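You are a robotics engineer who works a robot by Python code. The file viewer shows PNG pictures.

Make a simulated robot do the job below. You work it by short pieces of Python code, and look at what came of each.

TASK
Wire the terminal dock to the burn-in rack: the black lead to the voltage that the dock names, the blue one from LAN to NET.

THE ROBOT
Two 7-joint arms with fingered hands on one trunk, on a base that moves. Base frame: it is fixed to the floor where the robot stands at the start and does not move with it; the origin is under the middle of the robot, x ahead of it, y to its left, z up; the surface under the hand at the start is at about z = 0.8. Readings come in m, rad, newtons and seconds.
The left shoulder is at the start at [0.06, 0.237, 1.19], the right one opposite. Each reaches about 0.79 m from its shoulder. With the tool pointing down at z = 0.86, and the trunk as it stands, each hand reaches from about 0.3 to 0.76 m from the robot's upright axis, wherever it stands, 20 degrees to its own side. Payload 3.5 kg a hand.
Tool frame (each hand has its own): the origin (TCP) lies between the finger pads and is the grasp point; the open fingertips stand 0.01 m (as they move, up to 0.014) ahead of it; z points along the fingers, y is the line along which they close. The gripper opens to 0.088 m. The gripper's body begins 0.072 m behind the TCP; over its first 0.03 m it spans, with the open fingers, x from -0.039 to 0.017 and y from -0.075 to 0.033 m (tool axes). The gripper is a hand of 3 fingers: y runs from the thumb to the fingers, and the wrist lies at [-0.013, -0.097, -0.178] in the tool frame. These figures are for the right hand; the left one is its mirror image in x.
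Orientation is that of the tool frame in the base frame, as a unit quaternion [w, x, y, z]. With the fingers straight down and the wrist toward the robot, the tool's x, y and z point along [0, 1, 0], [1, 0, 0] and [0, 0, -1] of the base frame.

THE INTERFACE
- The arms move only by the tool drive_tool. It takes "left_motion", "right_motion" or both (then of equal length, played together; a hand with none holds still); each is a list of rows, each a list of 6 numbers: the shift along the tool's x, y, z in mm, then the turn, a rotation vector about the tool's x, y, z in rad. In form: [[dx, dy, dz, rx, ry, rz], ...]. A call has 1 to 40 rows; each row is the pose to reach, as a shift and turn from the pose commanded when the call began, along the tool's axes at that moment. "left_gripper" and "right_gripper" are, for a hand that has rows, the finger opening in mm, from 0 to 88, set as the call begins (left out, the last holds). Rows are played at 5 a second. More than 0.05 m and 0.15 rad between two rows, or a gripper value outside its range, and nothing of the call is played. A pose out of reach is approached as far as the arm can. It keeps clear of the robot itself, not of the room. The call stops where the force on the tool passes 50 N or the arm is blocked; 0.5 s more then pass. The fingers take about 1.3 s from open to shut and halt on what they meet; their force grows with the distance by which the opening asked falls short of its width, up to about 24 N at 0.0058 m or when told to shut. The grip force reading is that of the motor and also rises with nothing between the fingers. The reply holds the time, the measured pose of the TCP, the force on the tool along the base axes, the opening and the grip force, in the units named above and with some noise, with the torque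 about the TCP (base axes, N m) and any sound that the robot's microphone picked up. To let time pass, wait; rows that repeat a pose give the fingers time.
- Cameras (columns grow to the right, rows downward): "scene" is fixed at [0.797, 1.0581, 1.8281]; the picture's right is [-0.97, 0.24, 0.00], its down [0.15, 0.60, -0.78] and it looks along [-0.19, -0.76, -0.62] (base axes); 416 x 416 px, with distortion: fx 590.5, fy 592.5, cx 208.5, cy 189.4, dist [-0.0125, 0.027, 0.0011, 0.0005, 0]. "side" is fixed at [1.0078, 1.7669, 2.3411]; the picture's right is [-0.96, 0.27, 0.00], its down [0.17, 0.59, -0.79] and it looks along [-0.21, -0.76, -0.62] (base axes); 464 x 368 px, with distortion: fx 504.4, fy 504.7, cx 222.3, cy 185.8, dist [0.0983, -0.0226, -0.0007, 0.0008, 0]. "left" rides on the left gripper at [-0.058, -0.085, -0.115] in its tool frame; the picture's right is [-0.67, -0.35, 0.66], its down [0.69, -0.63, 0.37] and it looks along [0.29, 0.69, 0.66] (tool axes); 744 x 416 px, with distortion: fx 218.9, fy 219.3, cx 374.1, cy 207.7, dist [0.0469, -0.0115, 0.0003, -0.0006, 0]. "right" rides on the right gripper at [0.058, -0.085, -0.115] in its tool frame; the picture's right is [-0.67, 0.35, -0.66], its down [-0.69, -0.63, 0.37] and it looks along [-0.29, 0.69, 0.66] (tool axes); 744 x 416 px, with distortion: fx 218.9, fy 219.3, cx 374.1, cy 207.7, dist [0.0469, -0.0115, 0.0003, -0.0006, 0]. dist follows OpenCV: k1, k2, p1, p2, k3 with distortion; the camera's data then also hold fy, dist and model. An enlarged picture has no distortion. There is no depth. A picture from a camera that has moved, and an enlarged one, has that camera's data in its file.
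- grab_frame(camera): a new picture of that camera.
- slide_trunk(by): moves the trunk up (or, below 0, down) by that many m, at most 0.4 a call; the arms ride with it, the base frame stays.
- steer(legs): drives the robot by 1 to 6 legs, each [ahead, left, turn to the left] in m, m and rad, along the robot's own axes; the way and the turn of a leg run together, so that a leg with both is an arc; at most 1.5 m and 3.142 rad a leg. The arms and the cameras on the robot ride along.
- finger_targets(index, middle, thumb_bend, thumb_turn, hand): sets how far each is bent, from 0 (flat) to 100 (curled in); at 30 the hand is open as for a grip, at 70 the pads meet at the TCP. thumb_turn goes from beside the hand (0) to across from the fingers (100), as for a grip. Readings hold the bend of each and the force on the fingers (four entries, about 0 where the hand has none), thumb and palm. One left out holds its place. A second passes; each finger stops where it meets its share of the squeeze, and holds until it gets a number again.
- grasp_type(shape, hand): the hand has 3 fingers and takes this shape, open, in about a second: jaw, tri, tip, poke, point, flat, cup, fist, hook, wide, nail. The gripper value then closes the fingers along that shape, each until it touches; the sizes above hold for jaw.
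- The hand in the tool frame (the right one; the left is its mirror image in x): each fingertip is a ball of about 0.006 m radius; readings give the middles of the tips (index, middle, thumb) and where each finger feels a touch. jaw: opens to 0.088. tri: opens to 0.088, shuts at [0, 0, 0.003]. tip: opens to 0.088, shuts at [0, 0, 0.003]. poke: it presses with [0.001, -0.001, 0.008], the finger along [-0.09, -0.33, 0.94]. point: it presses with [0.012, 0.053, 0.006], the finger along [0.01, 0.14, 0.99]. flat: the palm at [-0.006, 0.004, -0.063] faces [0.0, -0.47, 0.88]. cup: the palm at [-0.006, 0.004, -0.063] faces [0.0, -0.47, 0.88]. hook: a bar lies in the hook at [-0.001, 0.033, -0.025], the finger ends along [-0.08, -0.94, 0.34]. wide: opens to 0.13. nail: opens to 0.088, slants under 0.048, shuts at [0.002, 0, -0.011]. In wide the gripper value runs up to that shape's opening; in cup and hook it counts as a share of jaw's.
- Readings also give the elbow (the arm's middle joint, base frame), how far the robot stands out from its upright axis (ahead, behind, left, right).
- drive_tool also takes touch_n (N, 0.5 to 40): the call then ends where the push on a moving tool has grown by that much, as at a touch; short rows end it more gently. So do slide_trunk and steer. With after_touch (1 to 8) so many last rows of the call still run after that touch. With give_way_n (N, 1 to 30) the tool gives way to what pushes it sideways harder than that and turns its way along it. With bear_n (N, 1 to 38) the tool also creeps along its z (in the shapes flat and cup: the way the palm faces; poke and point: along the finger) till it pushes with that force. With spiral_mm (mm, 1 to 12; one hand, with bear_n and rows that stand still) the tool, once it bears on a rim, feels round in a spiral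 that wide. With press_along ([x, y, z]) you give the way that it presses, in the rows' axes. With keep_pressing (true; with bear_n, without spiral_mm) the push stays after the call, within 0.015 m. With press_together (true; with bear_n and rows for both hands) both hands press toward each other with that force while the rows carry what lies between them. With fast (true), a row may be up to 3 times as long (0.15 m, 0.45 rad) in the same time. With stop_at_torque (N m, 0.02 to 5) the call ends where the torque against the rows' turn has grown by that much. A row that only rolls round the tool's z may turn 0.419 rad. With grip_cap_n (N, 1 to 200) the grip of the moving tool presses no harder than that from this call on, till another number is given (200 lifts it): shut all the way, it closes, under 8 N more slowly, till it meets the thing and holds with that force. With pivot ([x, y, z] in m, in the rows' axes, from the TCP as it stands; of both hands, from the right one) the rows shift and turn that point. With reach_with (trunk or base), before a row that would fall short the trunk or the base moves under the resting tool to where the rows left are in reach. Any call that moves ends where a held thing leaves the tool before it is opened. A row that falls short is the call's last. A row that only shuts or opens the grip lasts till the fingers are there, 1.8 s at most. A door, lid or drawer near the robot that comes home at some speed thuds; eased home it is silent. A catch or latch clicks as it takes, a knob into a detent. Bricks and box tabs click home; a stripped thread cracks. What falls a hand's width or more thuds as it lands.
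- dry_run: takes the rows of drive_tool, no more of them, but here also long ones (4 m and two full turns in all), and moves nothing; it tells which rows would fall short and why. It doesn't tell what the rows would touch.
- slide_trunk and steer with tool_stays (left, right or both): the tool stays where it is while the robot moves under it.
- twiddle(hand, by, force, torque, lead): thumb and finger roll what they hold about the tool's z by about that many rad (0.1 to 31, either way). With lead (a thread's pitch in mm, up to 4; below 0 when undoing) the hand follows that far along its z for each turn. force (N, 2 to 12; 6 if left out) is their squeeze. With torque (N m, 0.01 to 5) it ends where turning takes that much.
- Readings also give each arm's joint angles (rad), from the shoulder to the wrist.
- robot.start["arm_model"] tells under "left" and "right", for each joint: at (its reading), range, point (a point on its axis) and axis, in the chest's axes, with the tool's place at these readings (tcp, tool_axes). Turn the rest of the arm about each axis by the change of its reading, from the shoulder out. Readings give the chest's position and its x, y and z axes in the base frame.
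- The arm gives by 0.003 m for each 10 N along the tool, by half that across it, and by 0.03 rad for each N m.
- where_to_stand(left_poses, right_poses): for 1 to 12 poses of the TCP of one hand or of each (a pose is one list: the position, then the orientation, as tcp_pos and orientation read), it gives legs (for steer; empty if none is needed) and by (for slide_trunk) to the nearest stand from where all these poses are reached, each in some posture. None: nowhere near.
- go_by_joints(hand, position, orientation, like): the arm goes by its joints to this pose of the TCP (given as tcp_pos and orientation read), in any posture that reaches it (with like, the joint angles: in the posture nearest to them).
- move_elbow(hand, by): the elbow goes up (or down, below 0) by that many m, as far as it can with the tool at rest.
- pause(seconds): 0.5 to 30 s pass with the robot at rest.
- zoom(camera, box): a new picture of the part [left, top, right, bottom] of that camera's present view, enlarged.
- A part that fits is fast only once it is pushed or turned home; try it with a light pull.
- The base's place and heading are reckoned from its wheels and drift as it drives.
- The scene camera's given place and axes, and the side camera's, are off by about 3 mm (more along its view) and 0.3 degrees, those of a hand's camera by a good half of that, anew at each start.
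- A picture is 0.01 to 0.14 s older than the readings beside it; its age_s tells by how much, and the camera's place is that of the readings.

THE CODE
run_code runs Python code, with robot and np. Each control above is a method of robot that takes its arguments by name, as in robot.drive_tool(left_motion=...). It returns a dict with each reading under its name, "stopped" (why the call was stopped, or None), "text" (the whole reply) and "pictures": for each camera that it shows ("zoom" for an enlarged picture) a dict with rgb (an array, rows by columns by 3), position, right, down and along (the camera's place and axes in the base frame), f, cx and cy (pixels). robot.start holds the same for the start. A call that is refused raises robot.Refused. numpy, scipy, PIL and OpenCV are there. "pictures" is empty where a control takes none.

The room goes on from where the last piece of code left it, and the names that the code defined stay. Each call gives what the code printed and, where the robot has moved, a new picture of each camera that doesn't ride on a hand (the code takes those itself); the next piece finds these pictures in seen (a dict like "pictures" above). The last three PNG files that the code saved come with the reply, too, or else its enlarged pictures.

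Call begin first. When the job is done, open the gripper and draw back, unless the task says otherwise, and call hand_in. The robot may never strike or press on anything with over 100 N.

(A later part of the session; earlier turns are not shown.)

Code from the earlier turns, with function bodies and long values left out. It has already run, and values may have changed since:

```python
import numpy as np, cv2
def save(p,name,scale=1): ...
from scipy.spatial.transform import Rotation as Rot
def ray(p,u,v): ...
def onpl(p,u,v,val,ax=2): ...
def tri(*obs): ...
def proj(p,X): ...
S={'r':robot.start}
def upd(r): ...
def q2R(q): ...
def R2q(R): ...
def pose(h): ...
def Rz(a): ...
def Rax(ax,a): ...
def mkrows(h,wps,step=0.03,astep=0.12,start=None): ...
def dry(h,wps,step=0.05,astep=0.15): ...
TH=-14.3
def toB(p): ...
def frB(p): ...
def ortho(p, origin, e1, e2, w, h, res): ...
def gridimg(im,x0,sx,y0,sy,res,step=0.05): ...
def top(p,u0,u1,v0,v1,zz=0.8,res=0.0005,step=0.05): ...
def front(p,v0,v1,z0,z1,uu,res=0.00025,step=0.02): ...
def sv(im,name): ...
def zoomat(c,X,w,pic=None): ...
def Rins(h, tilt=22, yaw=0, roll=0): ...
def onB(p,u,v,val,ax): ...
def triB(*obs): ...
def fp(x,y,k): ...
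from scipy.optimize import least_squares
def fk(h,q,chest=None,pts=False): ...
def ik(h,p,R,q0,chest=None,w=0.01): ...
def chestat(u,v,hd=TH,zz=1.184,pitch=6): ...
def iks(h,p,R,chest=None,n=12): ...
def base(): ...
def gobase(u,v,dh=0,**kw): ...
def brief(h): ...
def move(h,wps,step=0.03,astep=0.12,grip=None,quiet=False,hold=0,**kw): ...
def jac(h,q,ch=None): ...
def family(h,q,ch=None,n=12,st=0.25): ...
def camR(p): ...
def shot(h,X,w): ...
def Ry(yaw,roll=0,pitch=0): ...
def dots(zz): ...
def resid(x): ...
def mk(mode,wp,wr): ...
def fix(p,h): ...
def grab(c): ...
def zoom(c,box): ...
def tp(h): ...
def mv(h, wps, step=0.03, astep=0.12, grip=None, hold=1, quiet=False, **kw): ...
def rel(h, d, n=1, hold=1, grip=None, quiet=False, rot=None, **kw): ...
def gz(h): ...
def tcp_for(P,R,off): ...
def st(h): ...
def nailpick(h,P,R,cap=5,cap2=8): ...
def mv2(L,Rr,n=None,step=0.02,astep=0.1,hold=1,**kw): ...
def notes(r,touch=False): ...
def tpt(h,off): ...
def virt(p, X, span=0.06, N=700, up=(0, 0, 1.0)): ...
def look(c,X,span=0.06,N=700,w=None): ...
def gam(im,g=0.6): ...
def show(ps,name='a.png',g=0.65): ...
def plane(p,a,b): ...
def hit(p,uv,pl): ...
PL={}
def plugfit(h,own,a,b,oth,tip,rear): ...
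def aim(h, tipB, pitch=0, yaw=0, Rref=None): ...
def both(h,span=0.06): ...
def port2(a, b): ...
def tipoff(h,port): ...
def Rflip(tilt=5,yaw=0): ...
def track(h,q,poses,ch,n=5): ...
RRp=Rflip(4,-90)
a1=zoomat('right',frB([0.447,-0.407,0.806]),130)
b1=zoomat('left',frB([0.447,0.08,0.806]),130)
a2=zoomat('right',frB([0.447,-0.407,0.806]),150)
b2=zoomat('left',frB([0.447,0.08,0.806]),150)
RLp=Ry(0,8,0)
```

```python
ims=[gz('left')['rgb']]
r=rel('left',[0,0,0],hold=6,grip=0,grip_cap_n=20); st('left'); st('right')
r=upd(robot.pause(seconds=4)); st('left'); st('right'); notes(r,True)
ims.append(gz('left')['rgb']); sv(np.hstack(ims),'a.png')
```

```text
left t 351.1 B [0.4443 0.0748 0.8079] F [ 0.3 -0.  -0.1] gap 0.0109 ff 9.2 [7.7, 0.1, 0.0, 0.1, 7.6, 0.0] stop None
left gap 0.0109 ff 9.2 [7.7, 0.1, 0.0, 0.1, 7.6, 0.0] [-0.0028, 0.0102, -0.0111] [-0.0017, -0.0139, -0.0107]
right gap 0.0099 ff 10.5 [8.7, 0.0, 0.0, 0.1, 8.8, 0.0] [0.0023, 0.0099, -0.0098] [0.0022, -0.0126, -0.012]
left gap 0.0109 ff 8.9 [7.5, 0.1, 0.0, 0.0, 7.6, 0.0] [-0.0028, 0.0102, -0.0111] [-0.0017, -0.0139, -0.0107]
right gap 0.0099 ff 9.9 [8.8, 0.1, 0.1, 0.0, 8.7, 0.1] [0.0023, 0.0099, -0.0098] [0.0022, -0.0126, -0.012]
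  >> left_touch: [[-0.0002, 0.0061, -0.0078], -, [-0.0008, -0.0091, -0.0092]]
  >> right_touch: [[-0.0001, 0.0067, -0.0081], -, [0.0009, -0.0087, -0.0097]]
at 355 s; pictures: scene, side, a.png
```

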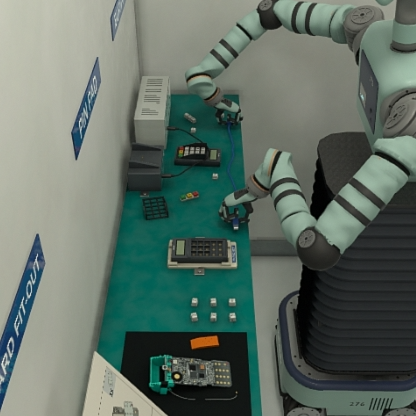

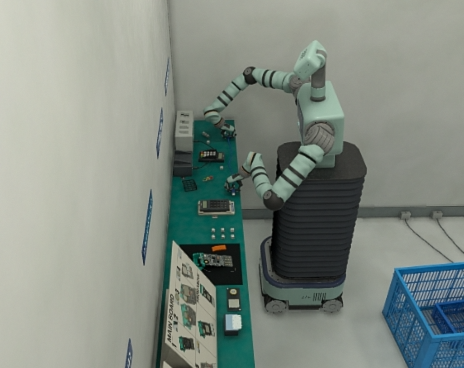

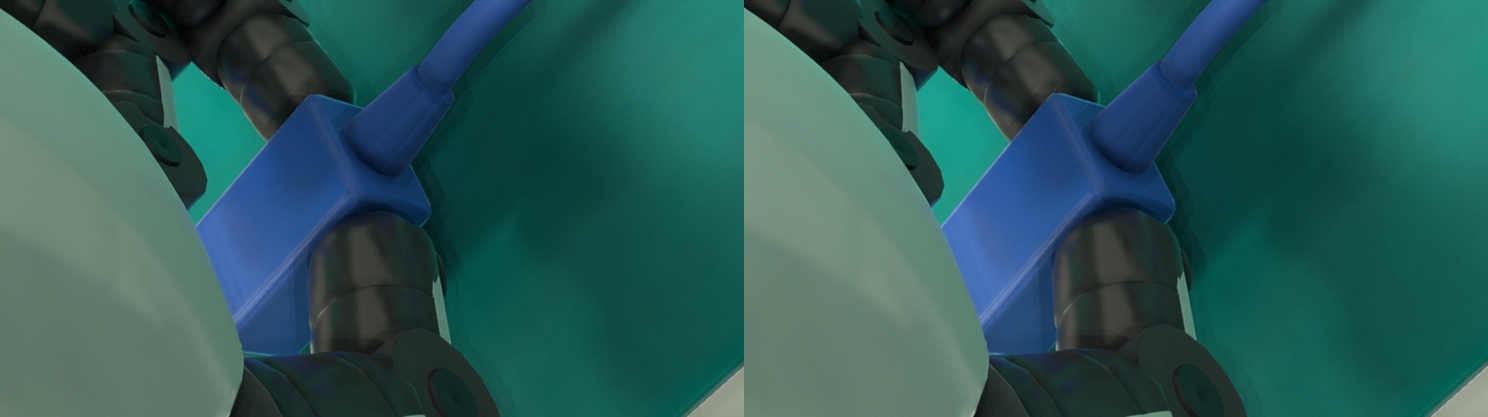

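```python
RL=Rins('left',8); RF=Rflip(4,0)
steps=[(([0.447,0.07,0.88],RLp),([0.449,-0.395,0.88],RRp)),
(([0.48,0.02,0.95],Rins('left',8,65)),([0.48,-0.42,0.95],Rflip(4,-65))),
(([0.53,-0.06,0.96],Rins('left',8,30)),([0.53,-0.45,0.96],Rflip(4,-30))),
(([0.575,-0.135,0.94],RL),([0.57,-0.48,0.95],RF))]
for L,Rr in steps:
    r=mv2(L,Rr,step=0.012,astep=0.07)
    if r['stopped'] or toB(r['right_elbow'])[1]<-0.51: break
st('left');st('right'); print(r['stands out'])
pa=grab('right'); pb=grab('left'); save(pa,'r.png',1.5); save(pb,'l.png',1.5)
```

```text
left t 356.9 B [0.4464 0.071  0.8801] err [-0.6  1.   0.1] [-0.  -0.  -0.1] F [-0.3  0.   0.4] gap 0.0109 el [0.3  0.34 0.99] [ 0.77  0.58 -1.    2.18  1.11 -2.35  2.09]
right t 356.9 B [ 0.4479 -0.3962  0.8795] err [-1.1 -1.2 -0.5] [-0.2  0.1 -0.1] F [ 0.8  0.3 -0.9] gap 0.0097 el [ 0.32 -0.47  1.21] [ 1.46  1.17 -1.81  1.46 -1.77  1.94 -0.15]
left t 359.2 B [0.4827 0.02   0.9497] err [ 2.7  0.  -0.3] [-0.1 -0.   0.2] F [ 0.2 -0.1  0.2] gap 0.0109 el [0.34 0.32 1.04] [ 0.98  0.58 -0.91  2.12  1.22 -2.05  1.57]
right t 359.2 B [ 0.4804 -0.4199  0.9508] err [0.4 0.1 0.8] [ 0.   0.2 -0.2] F [ 0.1 -0.6 -0.2] gap 0.0095 el [ 0.32 -0.45  1.26] [ 1.72  1.18 -1.98  1.5  -1.95  2.09 -0.61]
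left t 361.6 B [ 0.5286 -0.0617  0.9594] err [-1.4 -1.7 -0.6] [-0.2  0.1  0. ] F [-0.2 -1.   0. ] gap 0.011 el [0.37 0.27 1.06] [ 1.11  0.46 -0.87  1.76  1.3  -1.53  0.65]
right t 361.6 B [ 0.5292 -0.449   0.961 ] err [-0.8  1.   1. ] [-0.  -0.2  0.2] F [ 0.3 -0.1 -0.2] gap 0.0095 el [ 0.32 -0.45  1.28] [ 1.8   1.17 -2.08  1.53 -2.15  1.89 -1.01]
left t 363.9 B [ 0.5744 -0.134   0.9414] err [-0.6  1.   1.4] [ 0.5 -0.3  0.1] F [ 0.1 -0.1 -0.1] gap 0.0092 el [0.38 0.19 1.08] [ 1.26  0.19 -0.82  1.13  1.62 -1.38 -0.27]
right t 363.9 B [ 0.5715 -0.4796  0.9493] err [ 1.5  0.4 -0.7] [ 0.2 -0.4  0.3] F [ 1.  -0.6  0.7] gap 0.0089 el [ 0.31 -0.46  1.27] [ 1.77  1.24 -2.08  1.54 -2.28  1.55 -1.28]
left gap 0.0092 ff 9.2 [11.8, 0.0, 0.0, 0.1, 11.9, 0.0] [-0.0031, 0.0087, -0.0108] [-0.0023, -0.0123, -0.0101]
right gap 0.0089 ff 10.3 [8.4, 0.0, 0.1, 0.0, 8.7, 0.0] [0.003, 0.0096, -0.0098] [0.0032, -0.0138, -0.0101]
[0.596, 0.254, 0.301, 0.521]
at 364 s; pictures: scene, side, r.png, l.png
```

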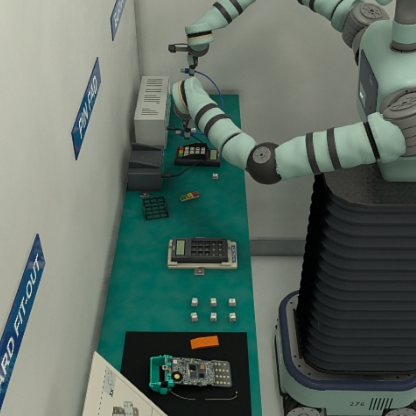

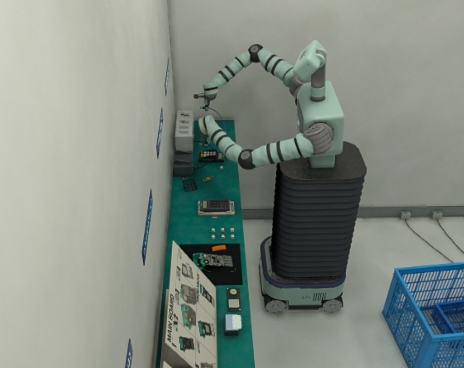

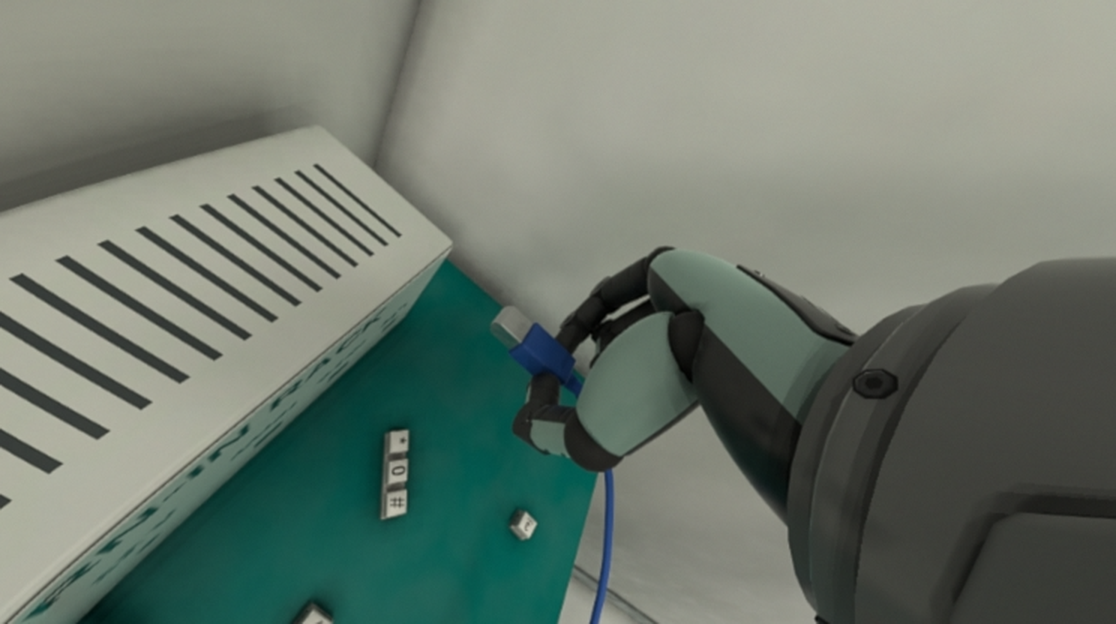

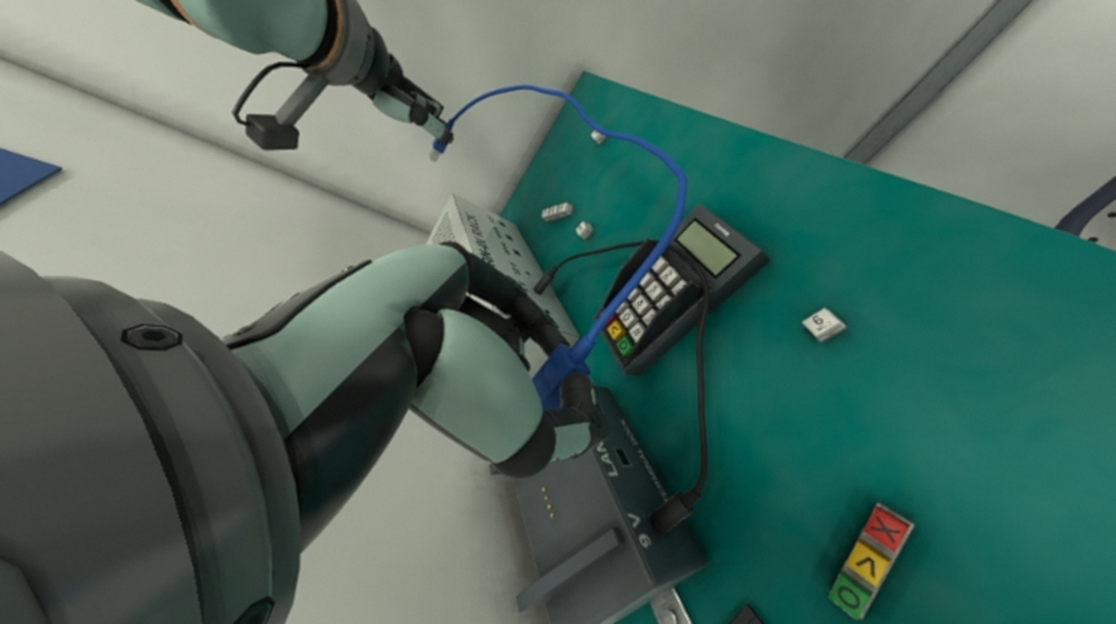

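```python
r=mv2(([0.575,-0.15,0.89],RL),([0.54,-0.49,0.885],RF),step=0.012)
NET=np.array([0.6425,-0.507,0.8353])
n1=look('right',frB(NET),0.06); n2=look('left',frB(NET),0.06); show([n1,n2],'b.png',0.8)
Xr=tpt('right',[0.013,-0.002,-0.008])
r1=look('right',Xr,0.06,w=150); r2=look('left',Xr,0.06); show([r1,r2],'a.png',0.7)
st('left');st('right')
```

```text
left t 366.0 B [ 0.5735 -0.1483  0.888 ] err [-1.5  1.7 -2. ] [ 0.1 -0.   0.1] F [-0.4  0.1 -1. ] gap 0.0093 el [0.37 0.17 1.06] [ 1.21  0.1  -0.84  0.99  1.55 -1.26 -0.41]
right t 366.0 B [ 0.5389 -0.4895  0.8844] err [-1.1  0.5 -0.6] [ 0.   0.2 -0.1] F [ 0.5  0.  -1.1] gap 0.0089 el [ 0.31 -0.48  1.25] [ 1.63  1.24 -2.09  1.6  -2.35  1.45 -1.12]
left gap 0.0093 ff 9.3 [8.6, 0.0, 0.0, 0.1, 8.6, 0.0] [-0.0041, 0.0092, -0.0101] [-0.0029, -0.0141, -0.0108]
right gap 0.0089 ff 10.4 [8.8, 0.0, 0.0, 0.0, 9.0, 0.1] [0.003, 0.0096, -0.0098] [0.0032, -0.0138, -0.0101]
at 366 s; pictures: scene, side, b.png, a.png
```

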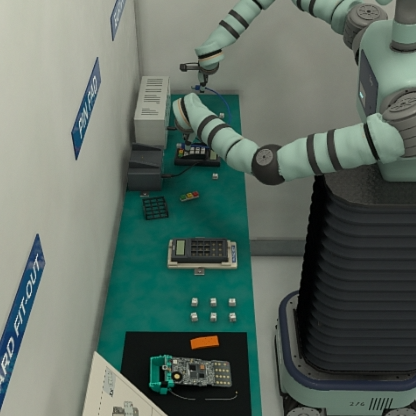

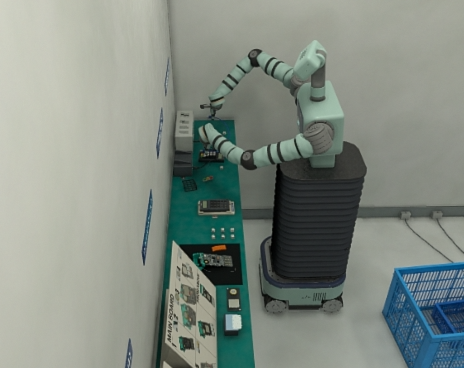

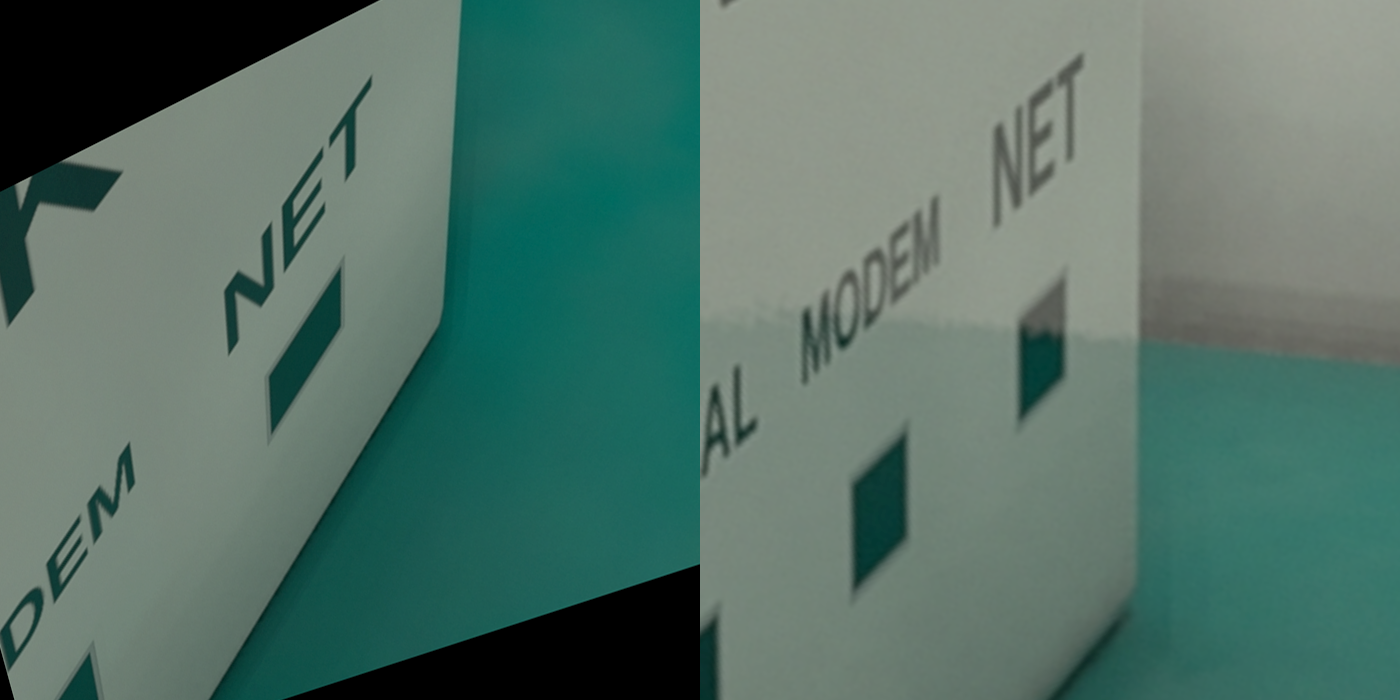

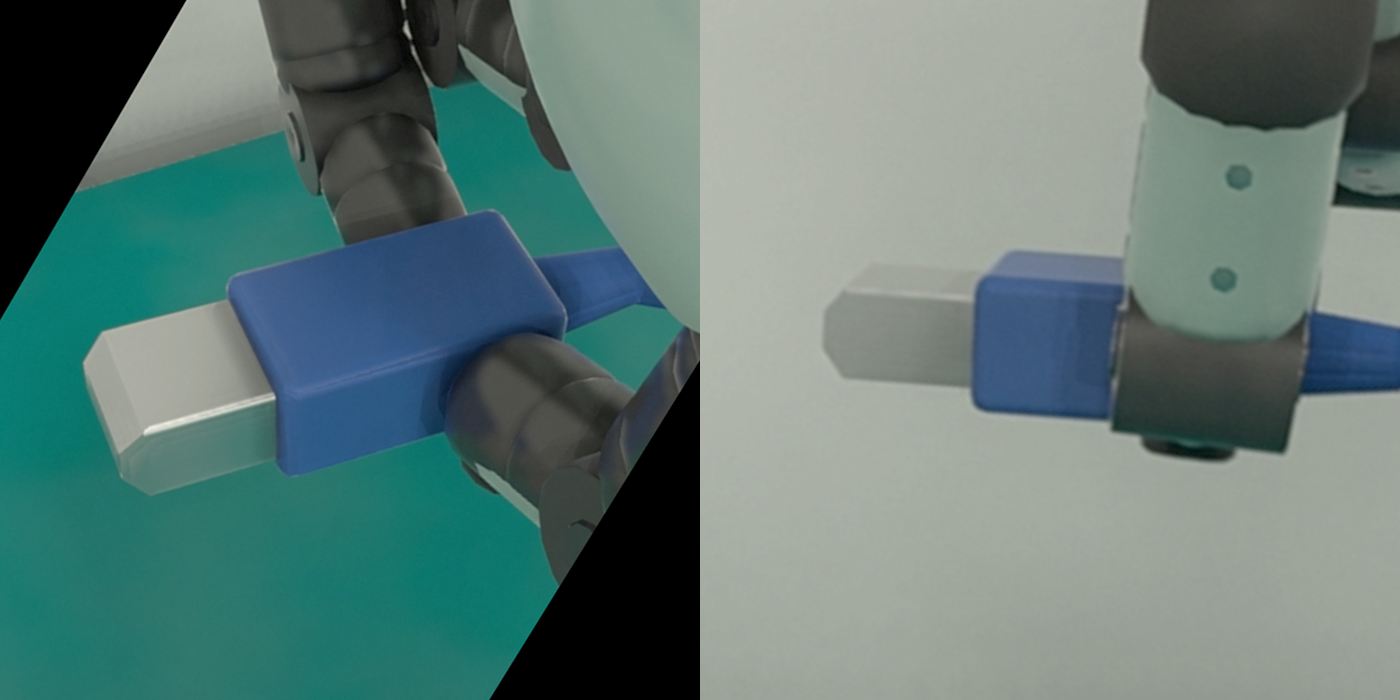

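```python
A,B=port2((n1,(305,350)),(n2,(341.5,351))); print(A,B,toB(tri((n1,305,350),(n2,341.5,351))[0]))
for uv in [(268,377),(341,264),(341,324),(270,436)]: print(onB(n1,*uv,A[0],0))
DIM=np.array([0.0145,0.011,0.0256,0.0117,0.008,0.0123,0.0017,0.001])
def mpt(name,D):
    W,H,L,w,h,l,c,cs=D; part,sy,sz=name[:-2],1 if name[-2]=='L' else -1,1 if name[-1]=='T' else -1
    return np.array({'f':[0,sy*W/2,sz*H/2],'r':[-L,sy*W/2,sz*H/2],'m':[l-c,sy*w/2,sz*h/2],'t':[l,sy*(w/2-cs),sz*(h/2-c)],'b':[0,sy*w/2,sz*h/2]}[part])
def boxfit(h,obs,free=False,D0=None):
    D0=DIM if D0 is None else D0
    p,R=obs[0][0]['tool']; R0=Rz(TH); p0=p+frB([0.015,0,0.008])
    def f(x):
        Rp=R0@Rot.from_rotvec(x[3:6]).as_matrix(); D=D0+x[6:14]; out=[]
        for k_,(pic,pts) in enumerate(obs):
            X=np.array([p0+x[:3]+Rp@mpt(n_,D) for n_ in pts])
            e=proj(pic,X)-np.array(list(pts.values()))
            if k_>0: e=e+np.array([x[14],0])*1e4
            out.append(e.ravel())
        return np.r_[np.concatenate(out),x[6:14]*(5e3 if free else 1e6),x[14]*1e3]
    o=least_squares(f,np.zeros(15),x_scale=np.r_[[1e-3]*3,[0.02]*3,[1e-3]*9]); x=o.x
    Rp=R0@Rot.from_rotvec(x[3:6]).as_matrix(); D=D0+x[6:14]; T=p0+x[:3]+Rp@np.array([D[5],0,0])
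    PL[h]=(R.T@(T-p),R.T@Rp[:,0]); PR[h]=R.T@Rp
    print(h,'tip',toB(T),'roll,pitch(down),yaw',np.degrees(x[3:6]).round(1),'rms px',np.sqrt(np.mean(o.fun[:-9]**2)).round(1),'dims',(D*1000).round(1),'shift',round(x[14]*1000,1),'tool',PL[h][0])
    return D
PR={}
obsR=[(r1,dict(fRT=(225,279),fLT=(281,392),rRT=(498,208),rLT=(570,318),fLB=(282,479),mRT=(104,331),mLT=(146,430),mLB=(151,494),tRT=(84,362),tLT=(119,457),tLB=(122,480))),
(r2,dict(fLT=(275,279),fLB=(272,410),fRT=(309,250),mLT=(146,288),mRT=(171,264),mLB=(140,378),tLT=(124,310),tLB=(123,347)))]
D=boxfit('right',obsR,True); D1=boxfit('right',obsR[:1],False,D); DIM=boxfit('right',obsR,False,D)
```

```text
[ 0.6457 -0.5048  0.8359] [ 0.6426 -0.5048  0.8359] [ 0.6441 -0.505   0.836 ]
[ 0.6457 -0.4986  0.8399]
[ 0.6457 -0.5114  0.8404]
[ 0.6457 -0.5113  0.8317]
[ 0.6457 -0.4984  0.8311]
right tip [ 0.5735 -0.487   0.8957] roll,pitch(down),yaw [ 1.7 -2.8 -2. ] rms px 2.2 dims [13.8 11.1 25.  11.6  7.6 13.2  2.1  0.5] shift 4.3 tool [ 0.0353 -0.0026 -0.0089]
right tip [ 0.5733 -0.4876  0.8949] roll,pitch(down),yaw [ 1.9 -2.5 -2.3] rms px 1.7 dims [13.8 11.1 25.  11.6  7.6 13.2  2.1  0.5] shift 0.0 tool [ 0.0351 -0.002  -0.0081]
right tip [ 0.5735 -0.487   0.8957] roll,pitch(down),yaw [ 1.7 -2.8 -2. ] rms px 2.2 dims [13.8 11.1 25.  11.6  7.6 13.2  2.1  0.5] shift 4.3 tool [ 0.0353 -0.0026 -0.0089]
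at 366 s; pictures: none, as the robot has not moved
```

```python
NET=A.copy()
def aimbox(h,tipB,extra=np.eye(3)):
    R=Rz(TH)@extra@PR[h].T; return np.array(tipB)-toB(R@PL[h][0]),R
P,RFi=aimbox('right',NET+[-0.02,0,0.015]); print(P)
r=mv('right',[(P,RFi)],step=0.008,hold=1)
v0=look('left',frB([0.66,-0.43,0.92]),0.16,w=150)
P,RFi=aimbox('right',NET+[-0.005,0,0])
r=mv('right',[(P,RFi)],step=0.004,hold=2,touch_n=3); print(tipoff('right',NET)); brief('right')
v1=look('left',frB([0.66,-0.43,0.92]),0.16,w=150); show([v0,v1],'b.png',0.9)
Xr=tpt('right',[0.022,-0.002,-0.008])
r1=look('right',Xr,0.06,w=150); r2=look('left',frB(NET+[-0.012,0,0]),0.06); show([r1,r2],'a.png',0.8)
```

```text
[ 0.5907 -0.5089  0.8414]
right t 368.5 B [ 0.5911 -0.5097  0.8416] err [ 0.4 -0.8  0.1] [-0.24  0.07  0.11] F [-0.4 -0.9 -0.3] gap 0.0089 ff 9.9 stop None
right t 370.4 B [ 0.6056 -0.5101  0.8273] err [-0.1 -1.2  0.9] [-0.14  0.16 -0.04] F [ 0.  -0.3 -0. ] gap 0.0089 ff 10.2 stop None
[-5.1 -1.2  0.8]
right t 370.4 B [ 0.6057 -0.5087  0.8249] F_B [ 0.3 -0.5  0.4] gap 0.0089 ff 10.2 q [ 1.43  0.95 -2.02  1.03 -2.19  1.32 -1.35] el [ 0.35 -0.42  1.18] stop None
at 370 s; pictures: scene, side, b.png, a.png
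```

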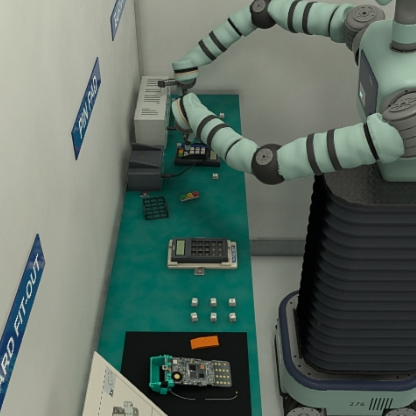

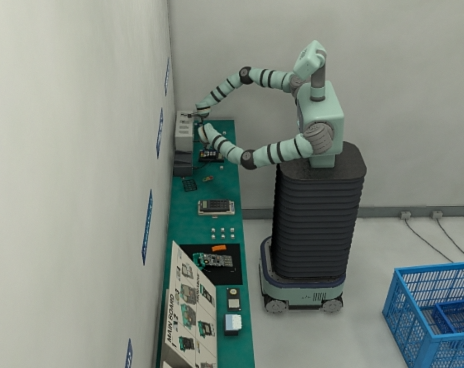

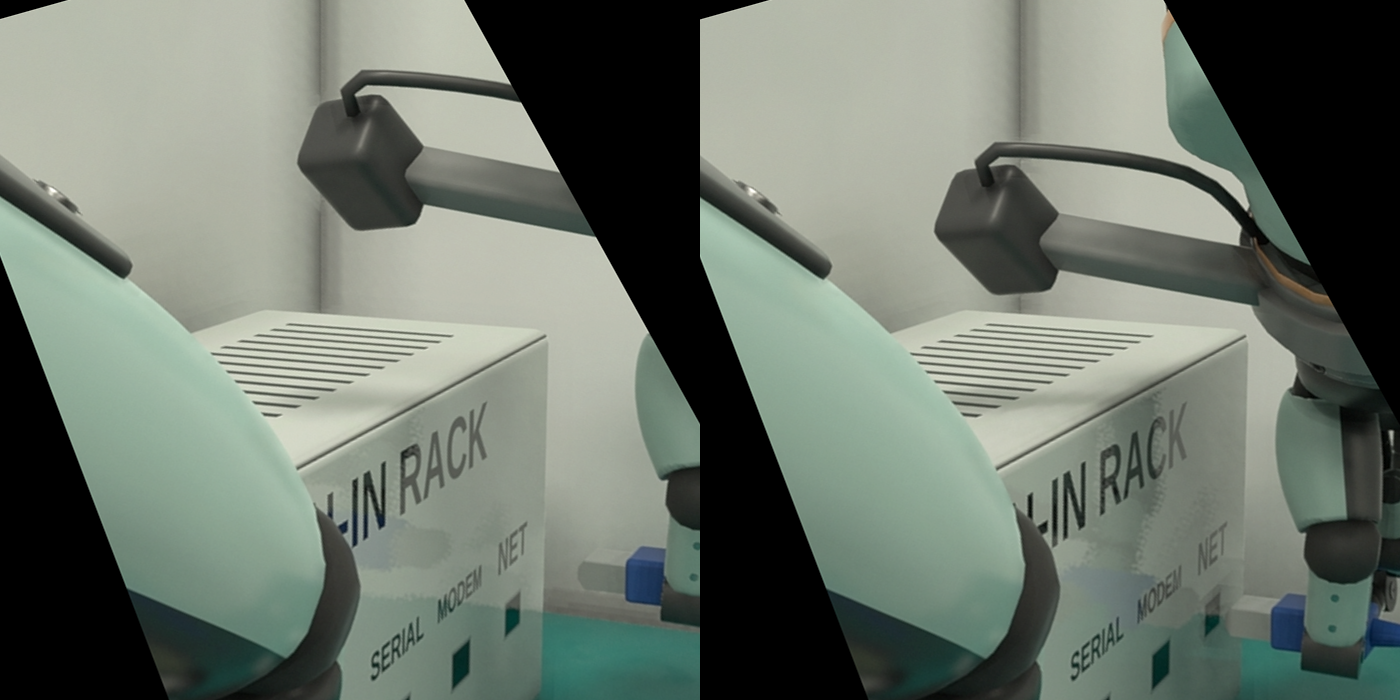

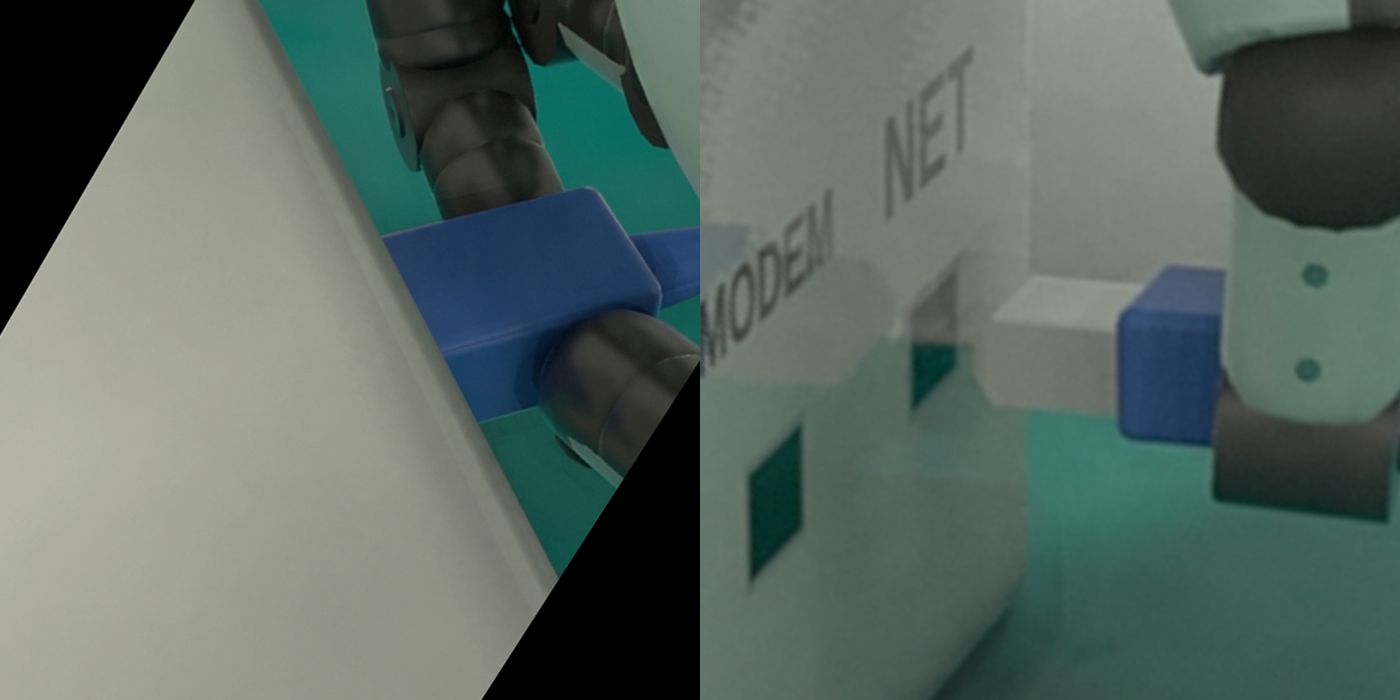

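```python
def stack(c,X,span,n=5,N=900,w=124):
    vs=[virt(zoomat(c,X,w),X,span,N) for i in range(n)]; v=vs[0]; v['rgb']=np.mean([x['rgb'].astype(float) for x in vs],0); return v
def stretch(im,lo=1,hi=99):
    a,b=np.percentile(im,[lo,hi]); return np.clip((im-a)/(b-a)*255,0,255).astype(np.uint8)
v=stack('left',frB(NET+[-0.003,0,0]),0.032)
sv(stretch(v['rgb']),'a.png')
```

```text
at 370 s; pictures: a.png
```

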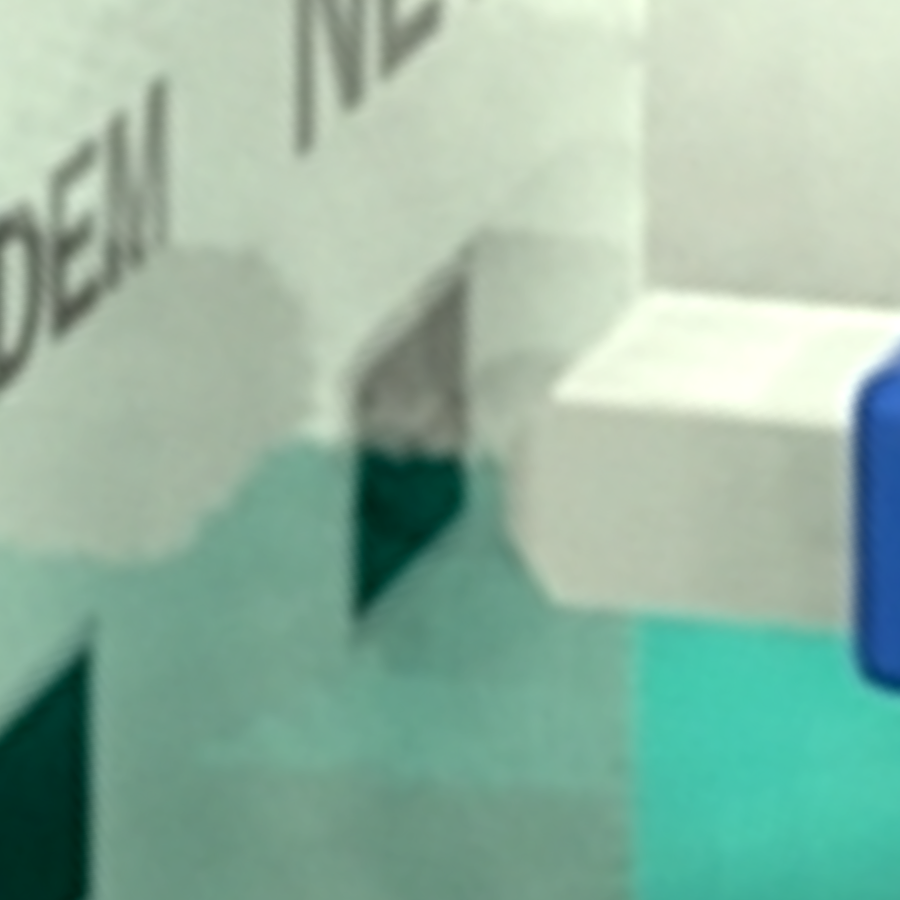

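```python
r=rel('right',[0.0095,0,-0.0006],n=9,hold=2,touch_n=3.5,grip=0,grip_cap_n=14); print(tipoff('right',NET))
r2=look('left',frB(NET+[-0.012,0,0]),0.06); v=stack('left',frB(NET+[-0.003,0,0]),0.032,N=700)
sv(np.hstack([r2['rgb'],stretch(v['rgb'])]),'a.png'); st('right')
```

```text
right t 372.9 B [ 0.613 -0.51   0.825] F [-0.9  0.4 -1. ] gap 0.0096 ff 14.3 [11.1, 0.0, 0.0, 0.0, 14.9, 0.1] stop stopped in row 10 (right hand): the force on the tool changed by as much as was asked; the commanded pose now lies on the row's line, as far along as the tool got
  >> stopped in row 10 (right hand): the force on the tool changed by as much as was asked; the commanded pose now lies on the row's line, as far along as the tool got
[ 2.4 -1.1 -1.6]
right gap 0.0096 ff 14.3 [11.1, 0.0, 0.0, 0.0, 14.9, 0.1] [0.0024, 0.0087, -0.0116] [0.0045, -0.0136, -0.0119]
at 373 s; pictures: scene, side, a.png
```

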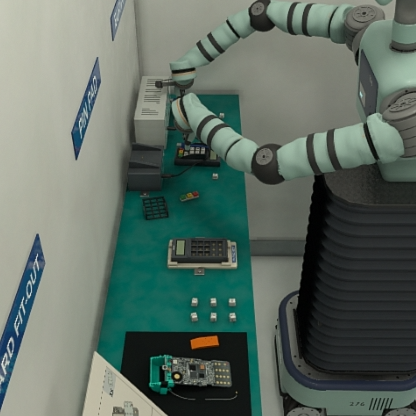

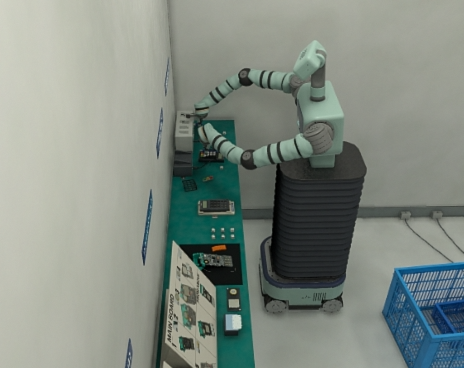

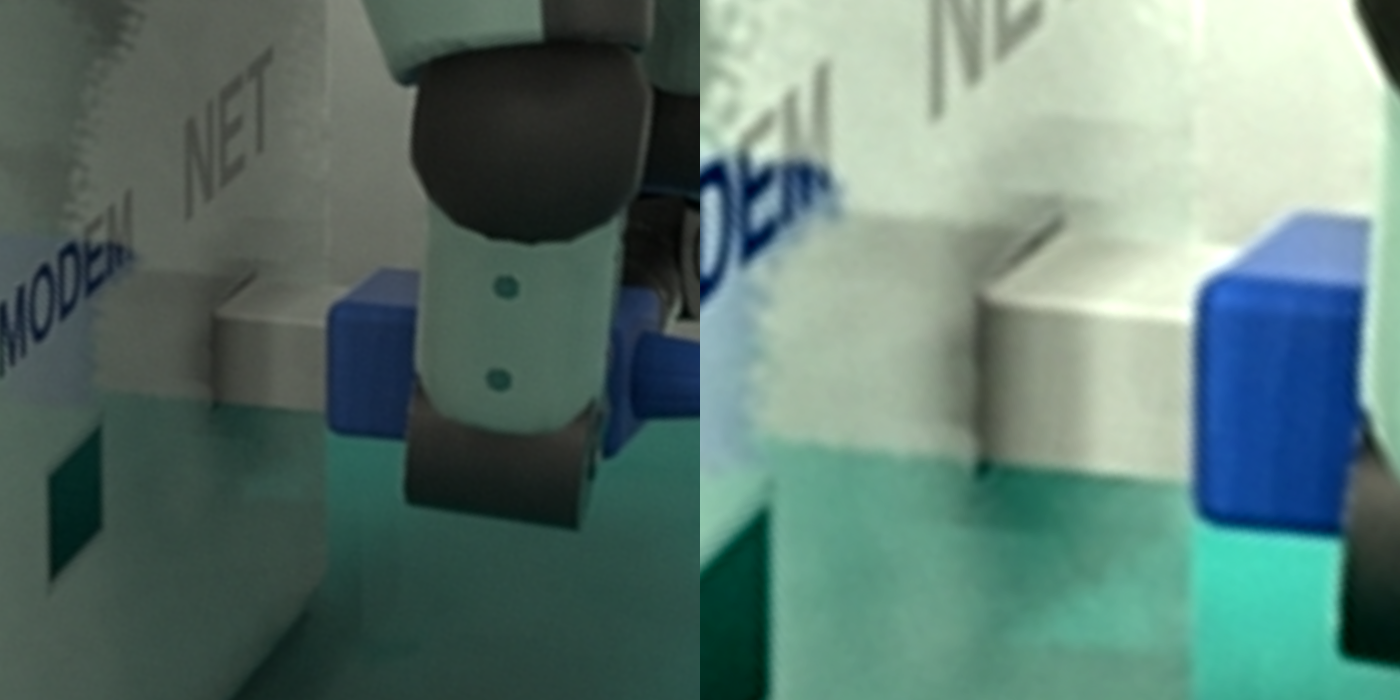

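```python
r=rel('right',[0.003,0,0],n=3,hold=2,grip=0,grip_cap_n=18)
snap=False
if abs(toB(r['right_mean force'])[0])<9:
    r=rel('right',[0.002,0,0.0003],n=4,hold=2,rot=[0,-4,0],pivot=[0.003,-0.002,-0.010])
    for i in range(7):
        if snap or r['stopped'] or abs(toB(r['right_mean force'])[0])>14: break
        r=rel('right',[0.0015,0,0],n=2,hold=2); snap='heard' in r['text']
r2=look('left',frB(NET+[-0.012,0,0]),0.06); r1=look('right',tpt('right',[0.01,-0.002,-0.008]),0.06,w=150)
show([r1,r2],'a.png',0.8); st('right'); print(snap)
```

```text
right t 374.0 B [ 0.6145 -0.5098  0.8255] F [-6.1  2.2 -0.4] gap 0.0087 ff 18.0 [14.6, 0.0, 0.0, 0.1, 18.6, 0.0] stop None
right t 375.3 B [ 0.616  -0.51    0.8246] F [-8.1  0.9 -1.9] gap 0.0083 ff 18.5 [15.2, 0.0, 0.0, 0.0, 20.2, 0.0] stop None
right t 376.3 B [ 0.6165 -0.5094  0.8251] F [-9.3  0.4 -2.2] gap 0.0081 ff 18.1 [15.2, 0.1, 0.1, 0.0, 20.9, 0.0] stop None
right t 377.4 B [ 0.6193 -0.5087  0.8254] F [-8.6  0.4 -0.5] gap 0.0081 ff 17.5 [15.4, 0.0, 0.0, 0.0, 20.3, 0.0] stop None
right t 378.3 B [ 0.6209 -0.5104  0.8248] F [-9.2  1.  -1.3] gap 0.0081 ff 18.3 [15.3, 0.0, 0.0, 0.0, 20.0, 0.0] stop None
right t 379.2 B [ 0.62   -0.5093  0.8241] F [-11.4  -0.1  -0.9] gap 0.0081 ff 18.1 [15.6, 0.0, 0.0, 0.0, 19.3, 0.0] stop None
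right t 380.1 B [ 0.6231 -0.5105  0.8254] F [-11.4   1.6  -0.8] gap 0.0081 ff 17.7 [15.0, 0.0, 0.0, 0.0, 19.1, 0.0] stop None
right t 381.2 B [ 0.6236 -0.5106  0.8254] F [-13.1   0.9  -1. ] gap 0.0081 ff 17.9 [14.9, 0.0, 0.0, 0.0, 19.1, 0.0] stop None
right t 382.3 B [ 0.6244 -0.5087  0.8247] F [-15.5   0.8  -0.3] gap 0.0081 ff 17.8 [15.6, 0.1, 0.0, 0.0, 18.5, 0.0] stop None
right gap 0.0081 ff 17.8 [15.6, 0.1, 0.0, 0.0, 18.5, 0.0] [0.0026, 0.0088, -0.0108] [0.0005, -0.0128, -0.0109]
False
at 382 s; pictures: scene, side, a.png
```

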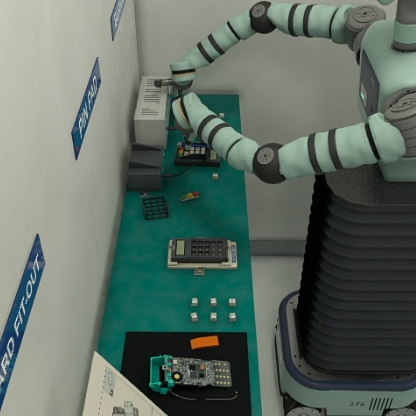

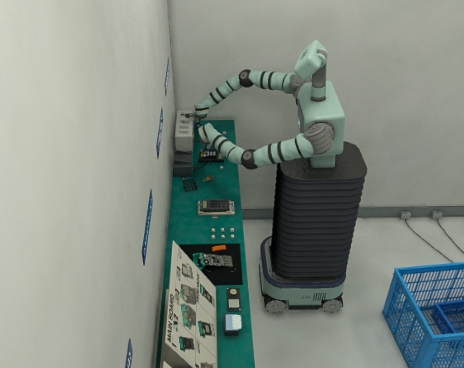

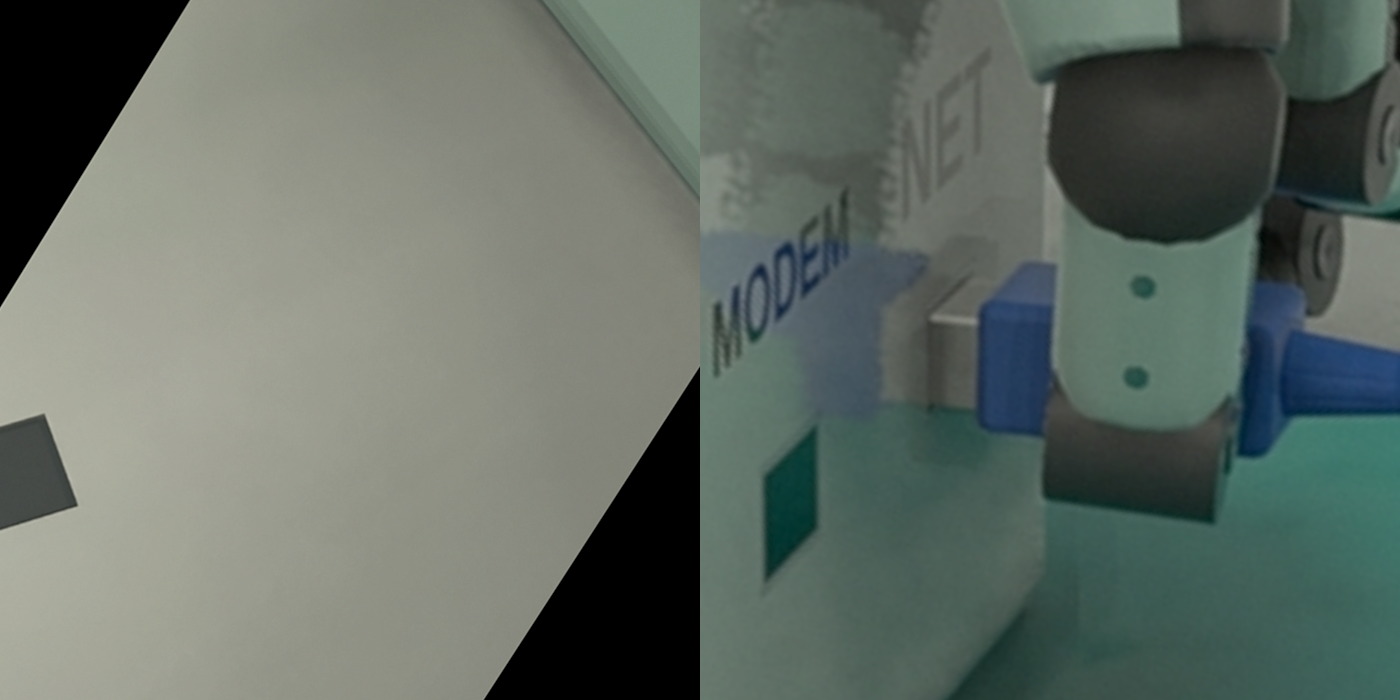

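```python
notes(S['r'],True); print(toB(S['r']['right_moment']))
v0=look('left',frB([0.635,-0.48,0.875]),0.12,w=130)
r=rel('right',[0,0,0.0],n=5,hold=2,rot=[0,-7,0],pivot=[0.002,-0.002,-0.010],grip=0,grip_cap_n=24); notes(r,True); print(toB(S['r']['right_moment']))
v1=look('left',frB([0.635,-0.48,0.875]),0.12,w=130); show([v0,v1],'a.png',0.8); st('right')
```

```text
>> left_touch: [[-0.0031, 0.0058, -0.0099], -, [-0.0014, -0.0089, -0.0092]]
  >> right_touch: [[0.0007, 0.0063, -0.0094], -, [0.0011, -0.0085, -0.0106]]
[-0.0188 -0.1286  0.    ]
right t 383.8 B [ 0.6276 -0.5085  0.8244] F [-7.3  1.5 -1.7] gap 0.008 ff 24.1 [20.6, 0.0, 0.0, 0.0, 27.0, 0.0] stop None
  >> heard: snap
  >> left_touch: [[-0.0027, 0.006, -0.0097], -, [-0.001, -0.0092, -0.0088]]
  >> right_touch: [[0.0007, 0.0053, -0.0091], -, [0.0029, -0.0096, -0.0094]]
  >> heard: snap
[-0.0678 -0.0173  0.03  ]
right gap 0.008 ff 24.1 [20.6, 0.0, 0.0, 0.0, 27.0, 0.0] [0.0026, 0.0088, -0.0108] [0.0027, -0.0136, -0.0115]
at 384 s; pictures: scene, side, a.png
```

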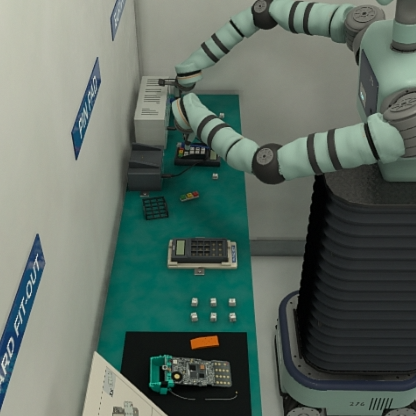

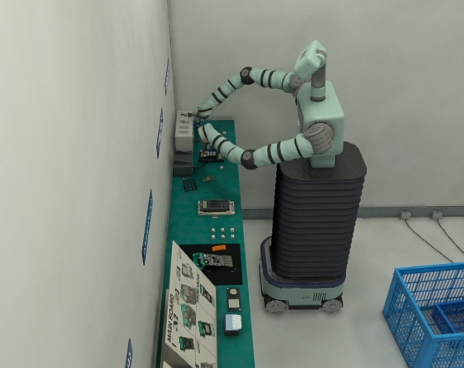

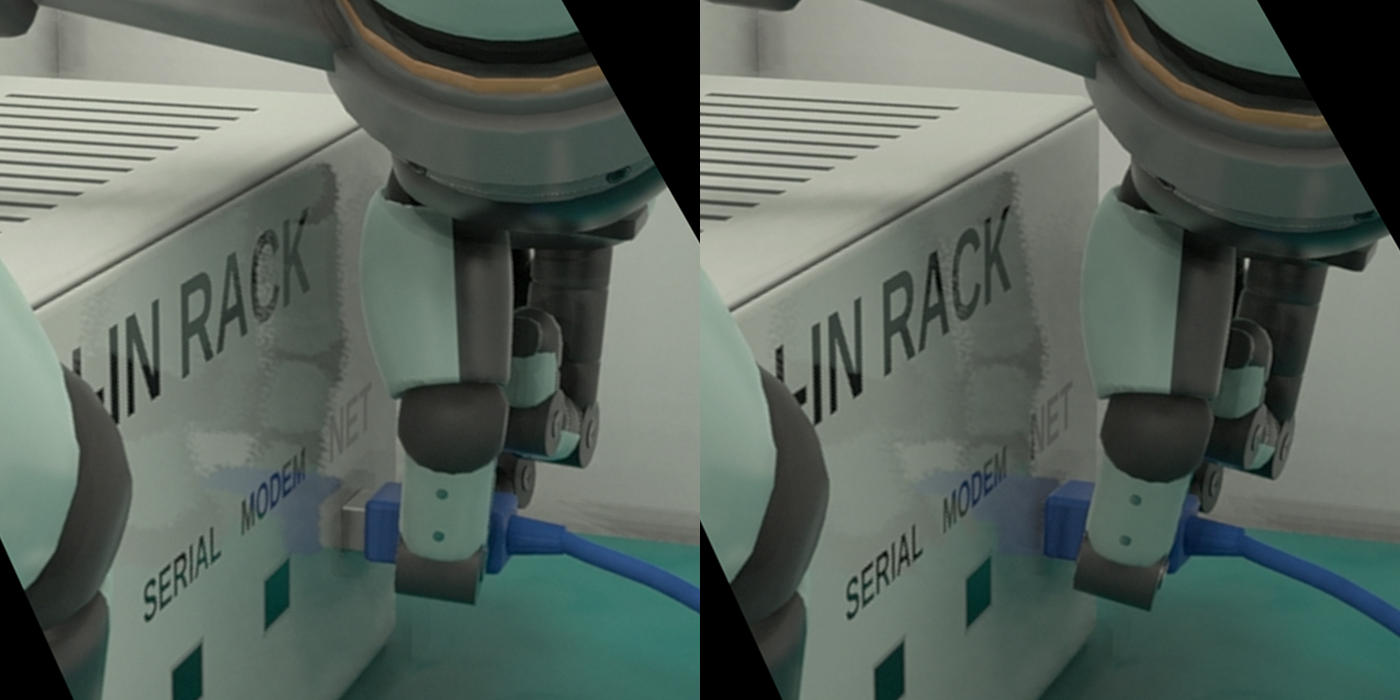

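```python
r=rel('right',[0.0015,0,0],n=1,hold=2)
for i in range(9):
    r=rel('right',[-0.002 if i<2 else -0.001,0,0],n=1,hold=3)
    if toB(r['right_mean force'])[0]>1.2: break
r=rel('right',[0,0,0],hold=6,grip=28)
r=rel('right',[-0.015,0,0.035],n=4,hold=1)
c=look('left',frB(NET+[-0.015,0,0]),0.06); show([c],'a.png',0.8)
pb=grab('left'); save(pb,'l.png',1.5); st('left')
```

```text
right t 384.5 B [ 0.6277 -0.5087  0.8247] F [-9.1  1.6 -2.2] gap 0.0076 ff 23.9 [20.3, 0.0, 0.1, 0.1, 27.0, 0.0] stop None
right t 385.4 B [ 0.6276 -0.5086  0.8246] F [-5.3  1.8 -1.1] gap 0.0076 ff 24.3 [20.6, 0.0, 0.0, 0.0, 26.9, 0.1] stop None
right t 386.5 B [ 0.6281 -0.5091  0.8255] F [-2.1  1.6 -2.5] gap 0.0076 ff 24.0 [20.6, 0.0, 0.1, 0.0, 28.3, 0.1] stop None
right t 387.4 B [ 0.6277 -0.5089  0.8254] F [-0.1  1.  -2. ] gap 0.0075 ff 24.1 [20.7, 0.0, 0.0, 0.0, 29.1, 0.0] stop None
right t 388.3 B [ 0.6283 -0.5093  0.8245] F [ 2.9  1.1 -2.2] gap 0.0075 ff 23.6 [20.5, 0.1, 0.1, 0.0, 30.2, 0.1] stop None
right t 390.9 B [ 0.626  -0.509   0.8253] F [ 0.6  0.  -0.3] gap 0.0285 ff 0.2 [0.1, 0.1, 0.0, 0.0, 0.0, 0.1] stop None
right t 392.1 B [ 0.6122 -0.5098  0.8601] F [ 0.3 -0.8 -0.3] gap 0.0285 ff 0.1 [0.0, 0.0, 0.0, 0.0, 0.0, 0.0] stop None
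left gap 0.0091 ff 9.3 [8.1, 0.0, 0.1, 0.0, 8.3, 0.0] [-0.0046, 0.01, -0.0098] [-0.0018, -0.0134, -0.0108]
at 392 s; pictures: scene, side, a.png, l.png
```

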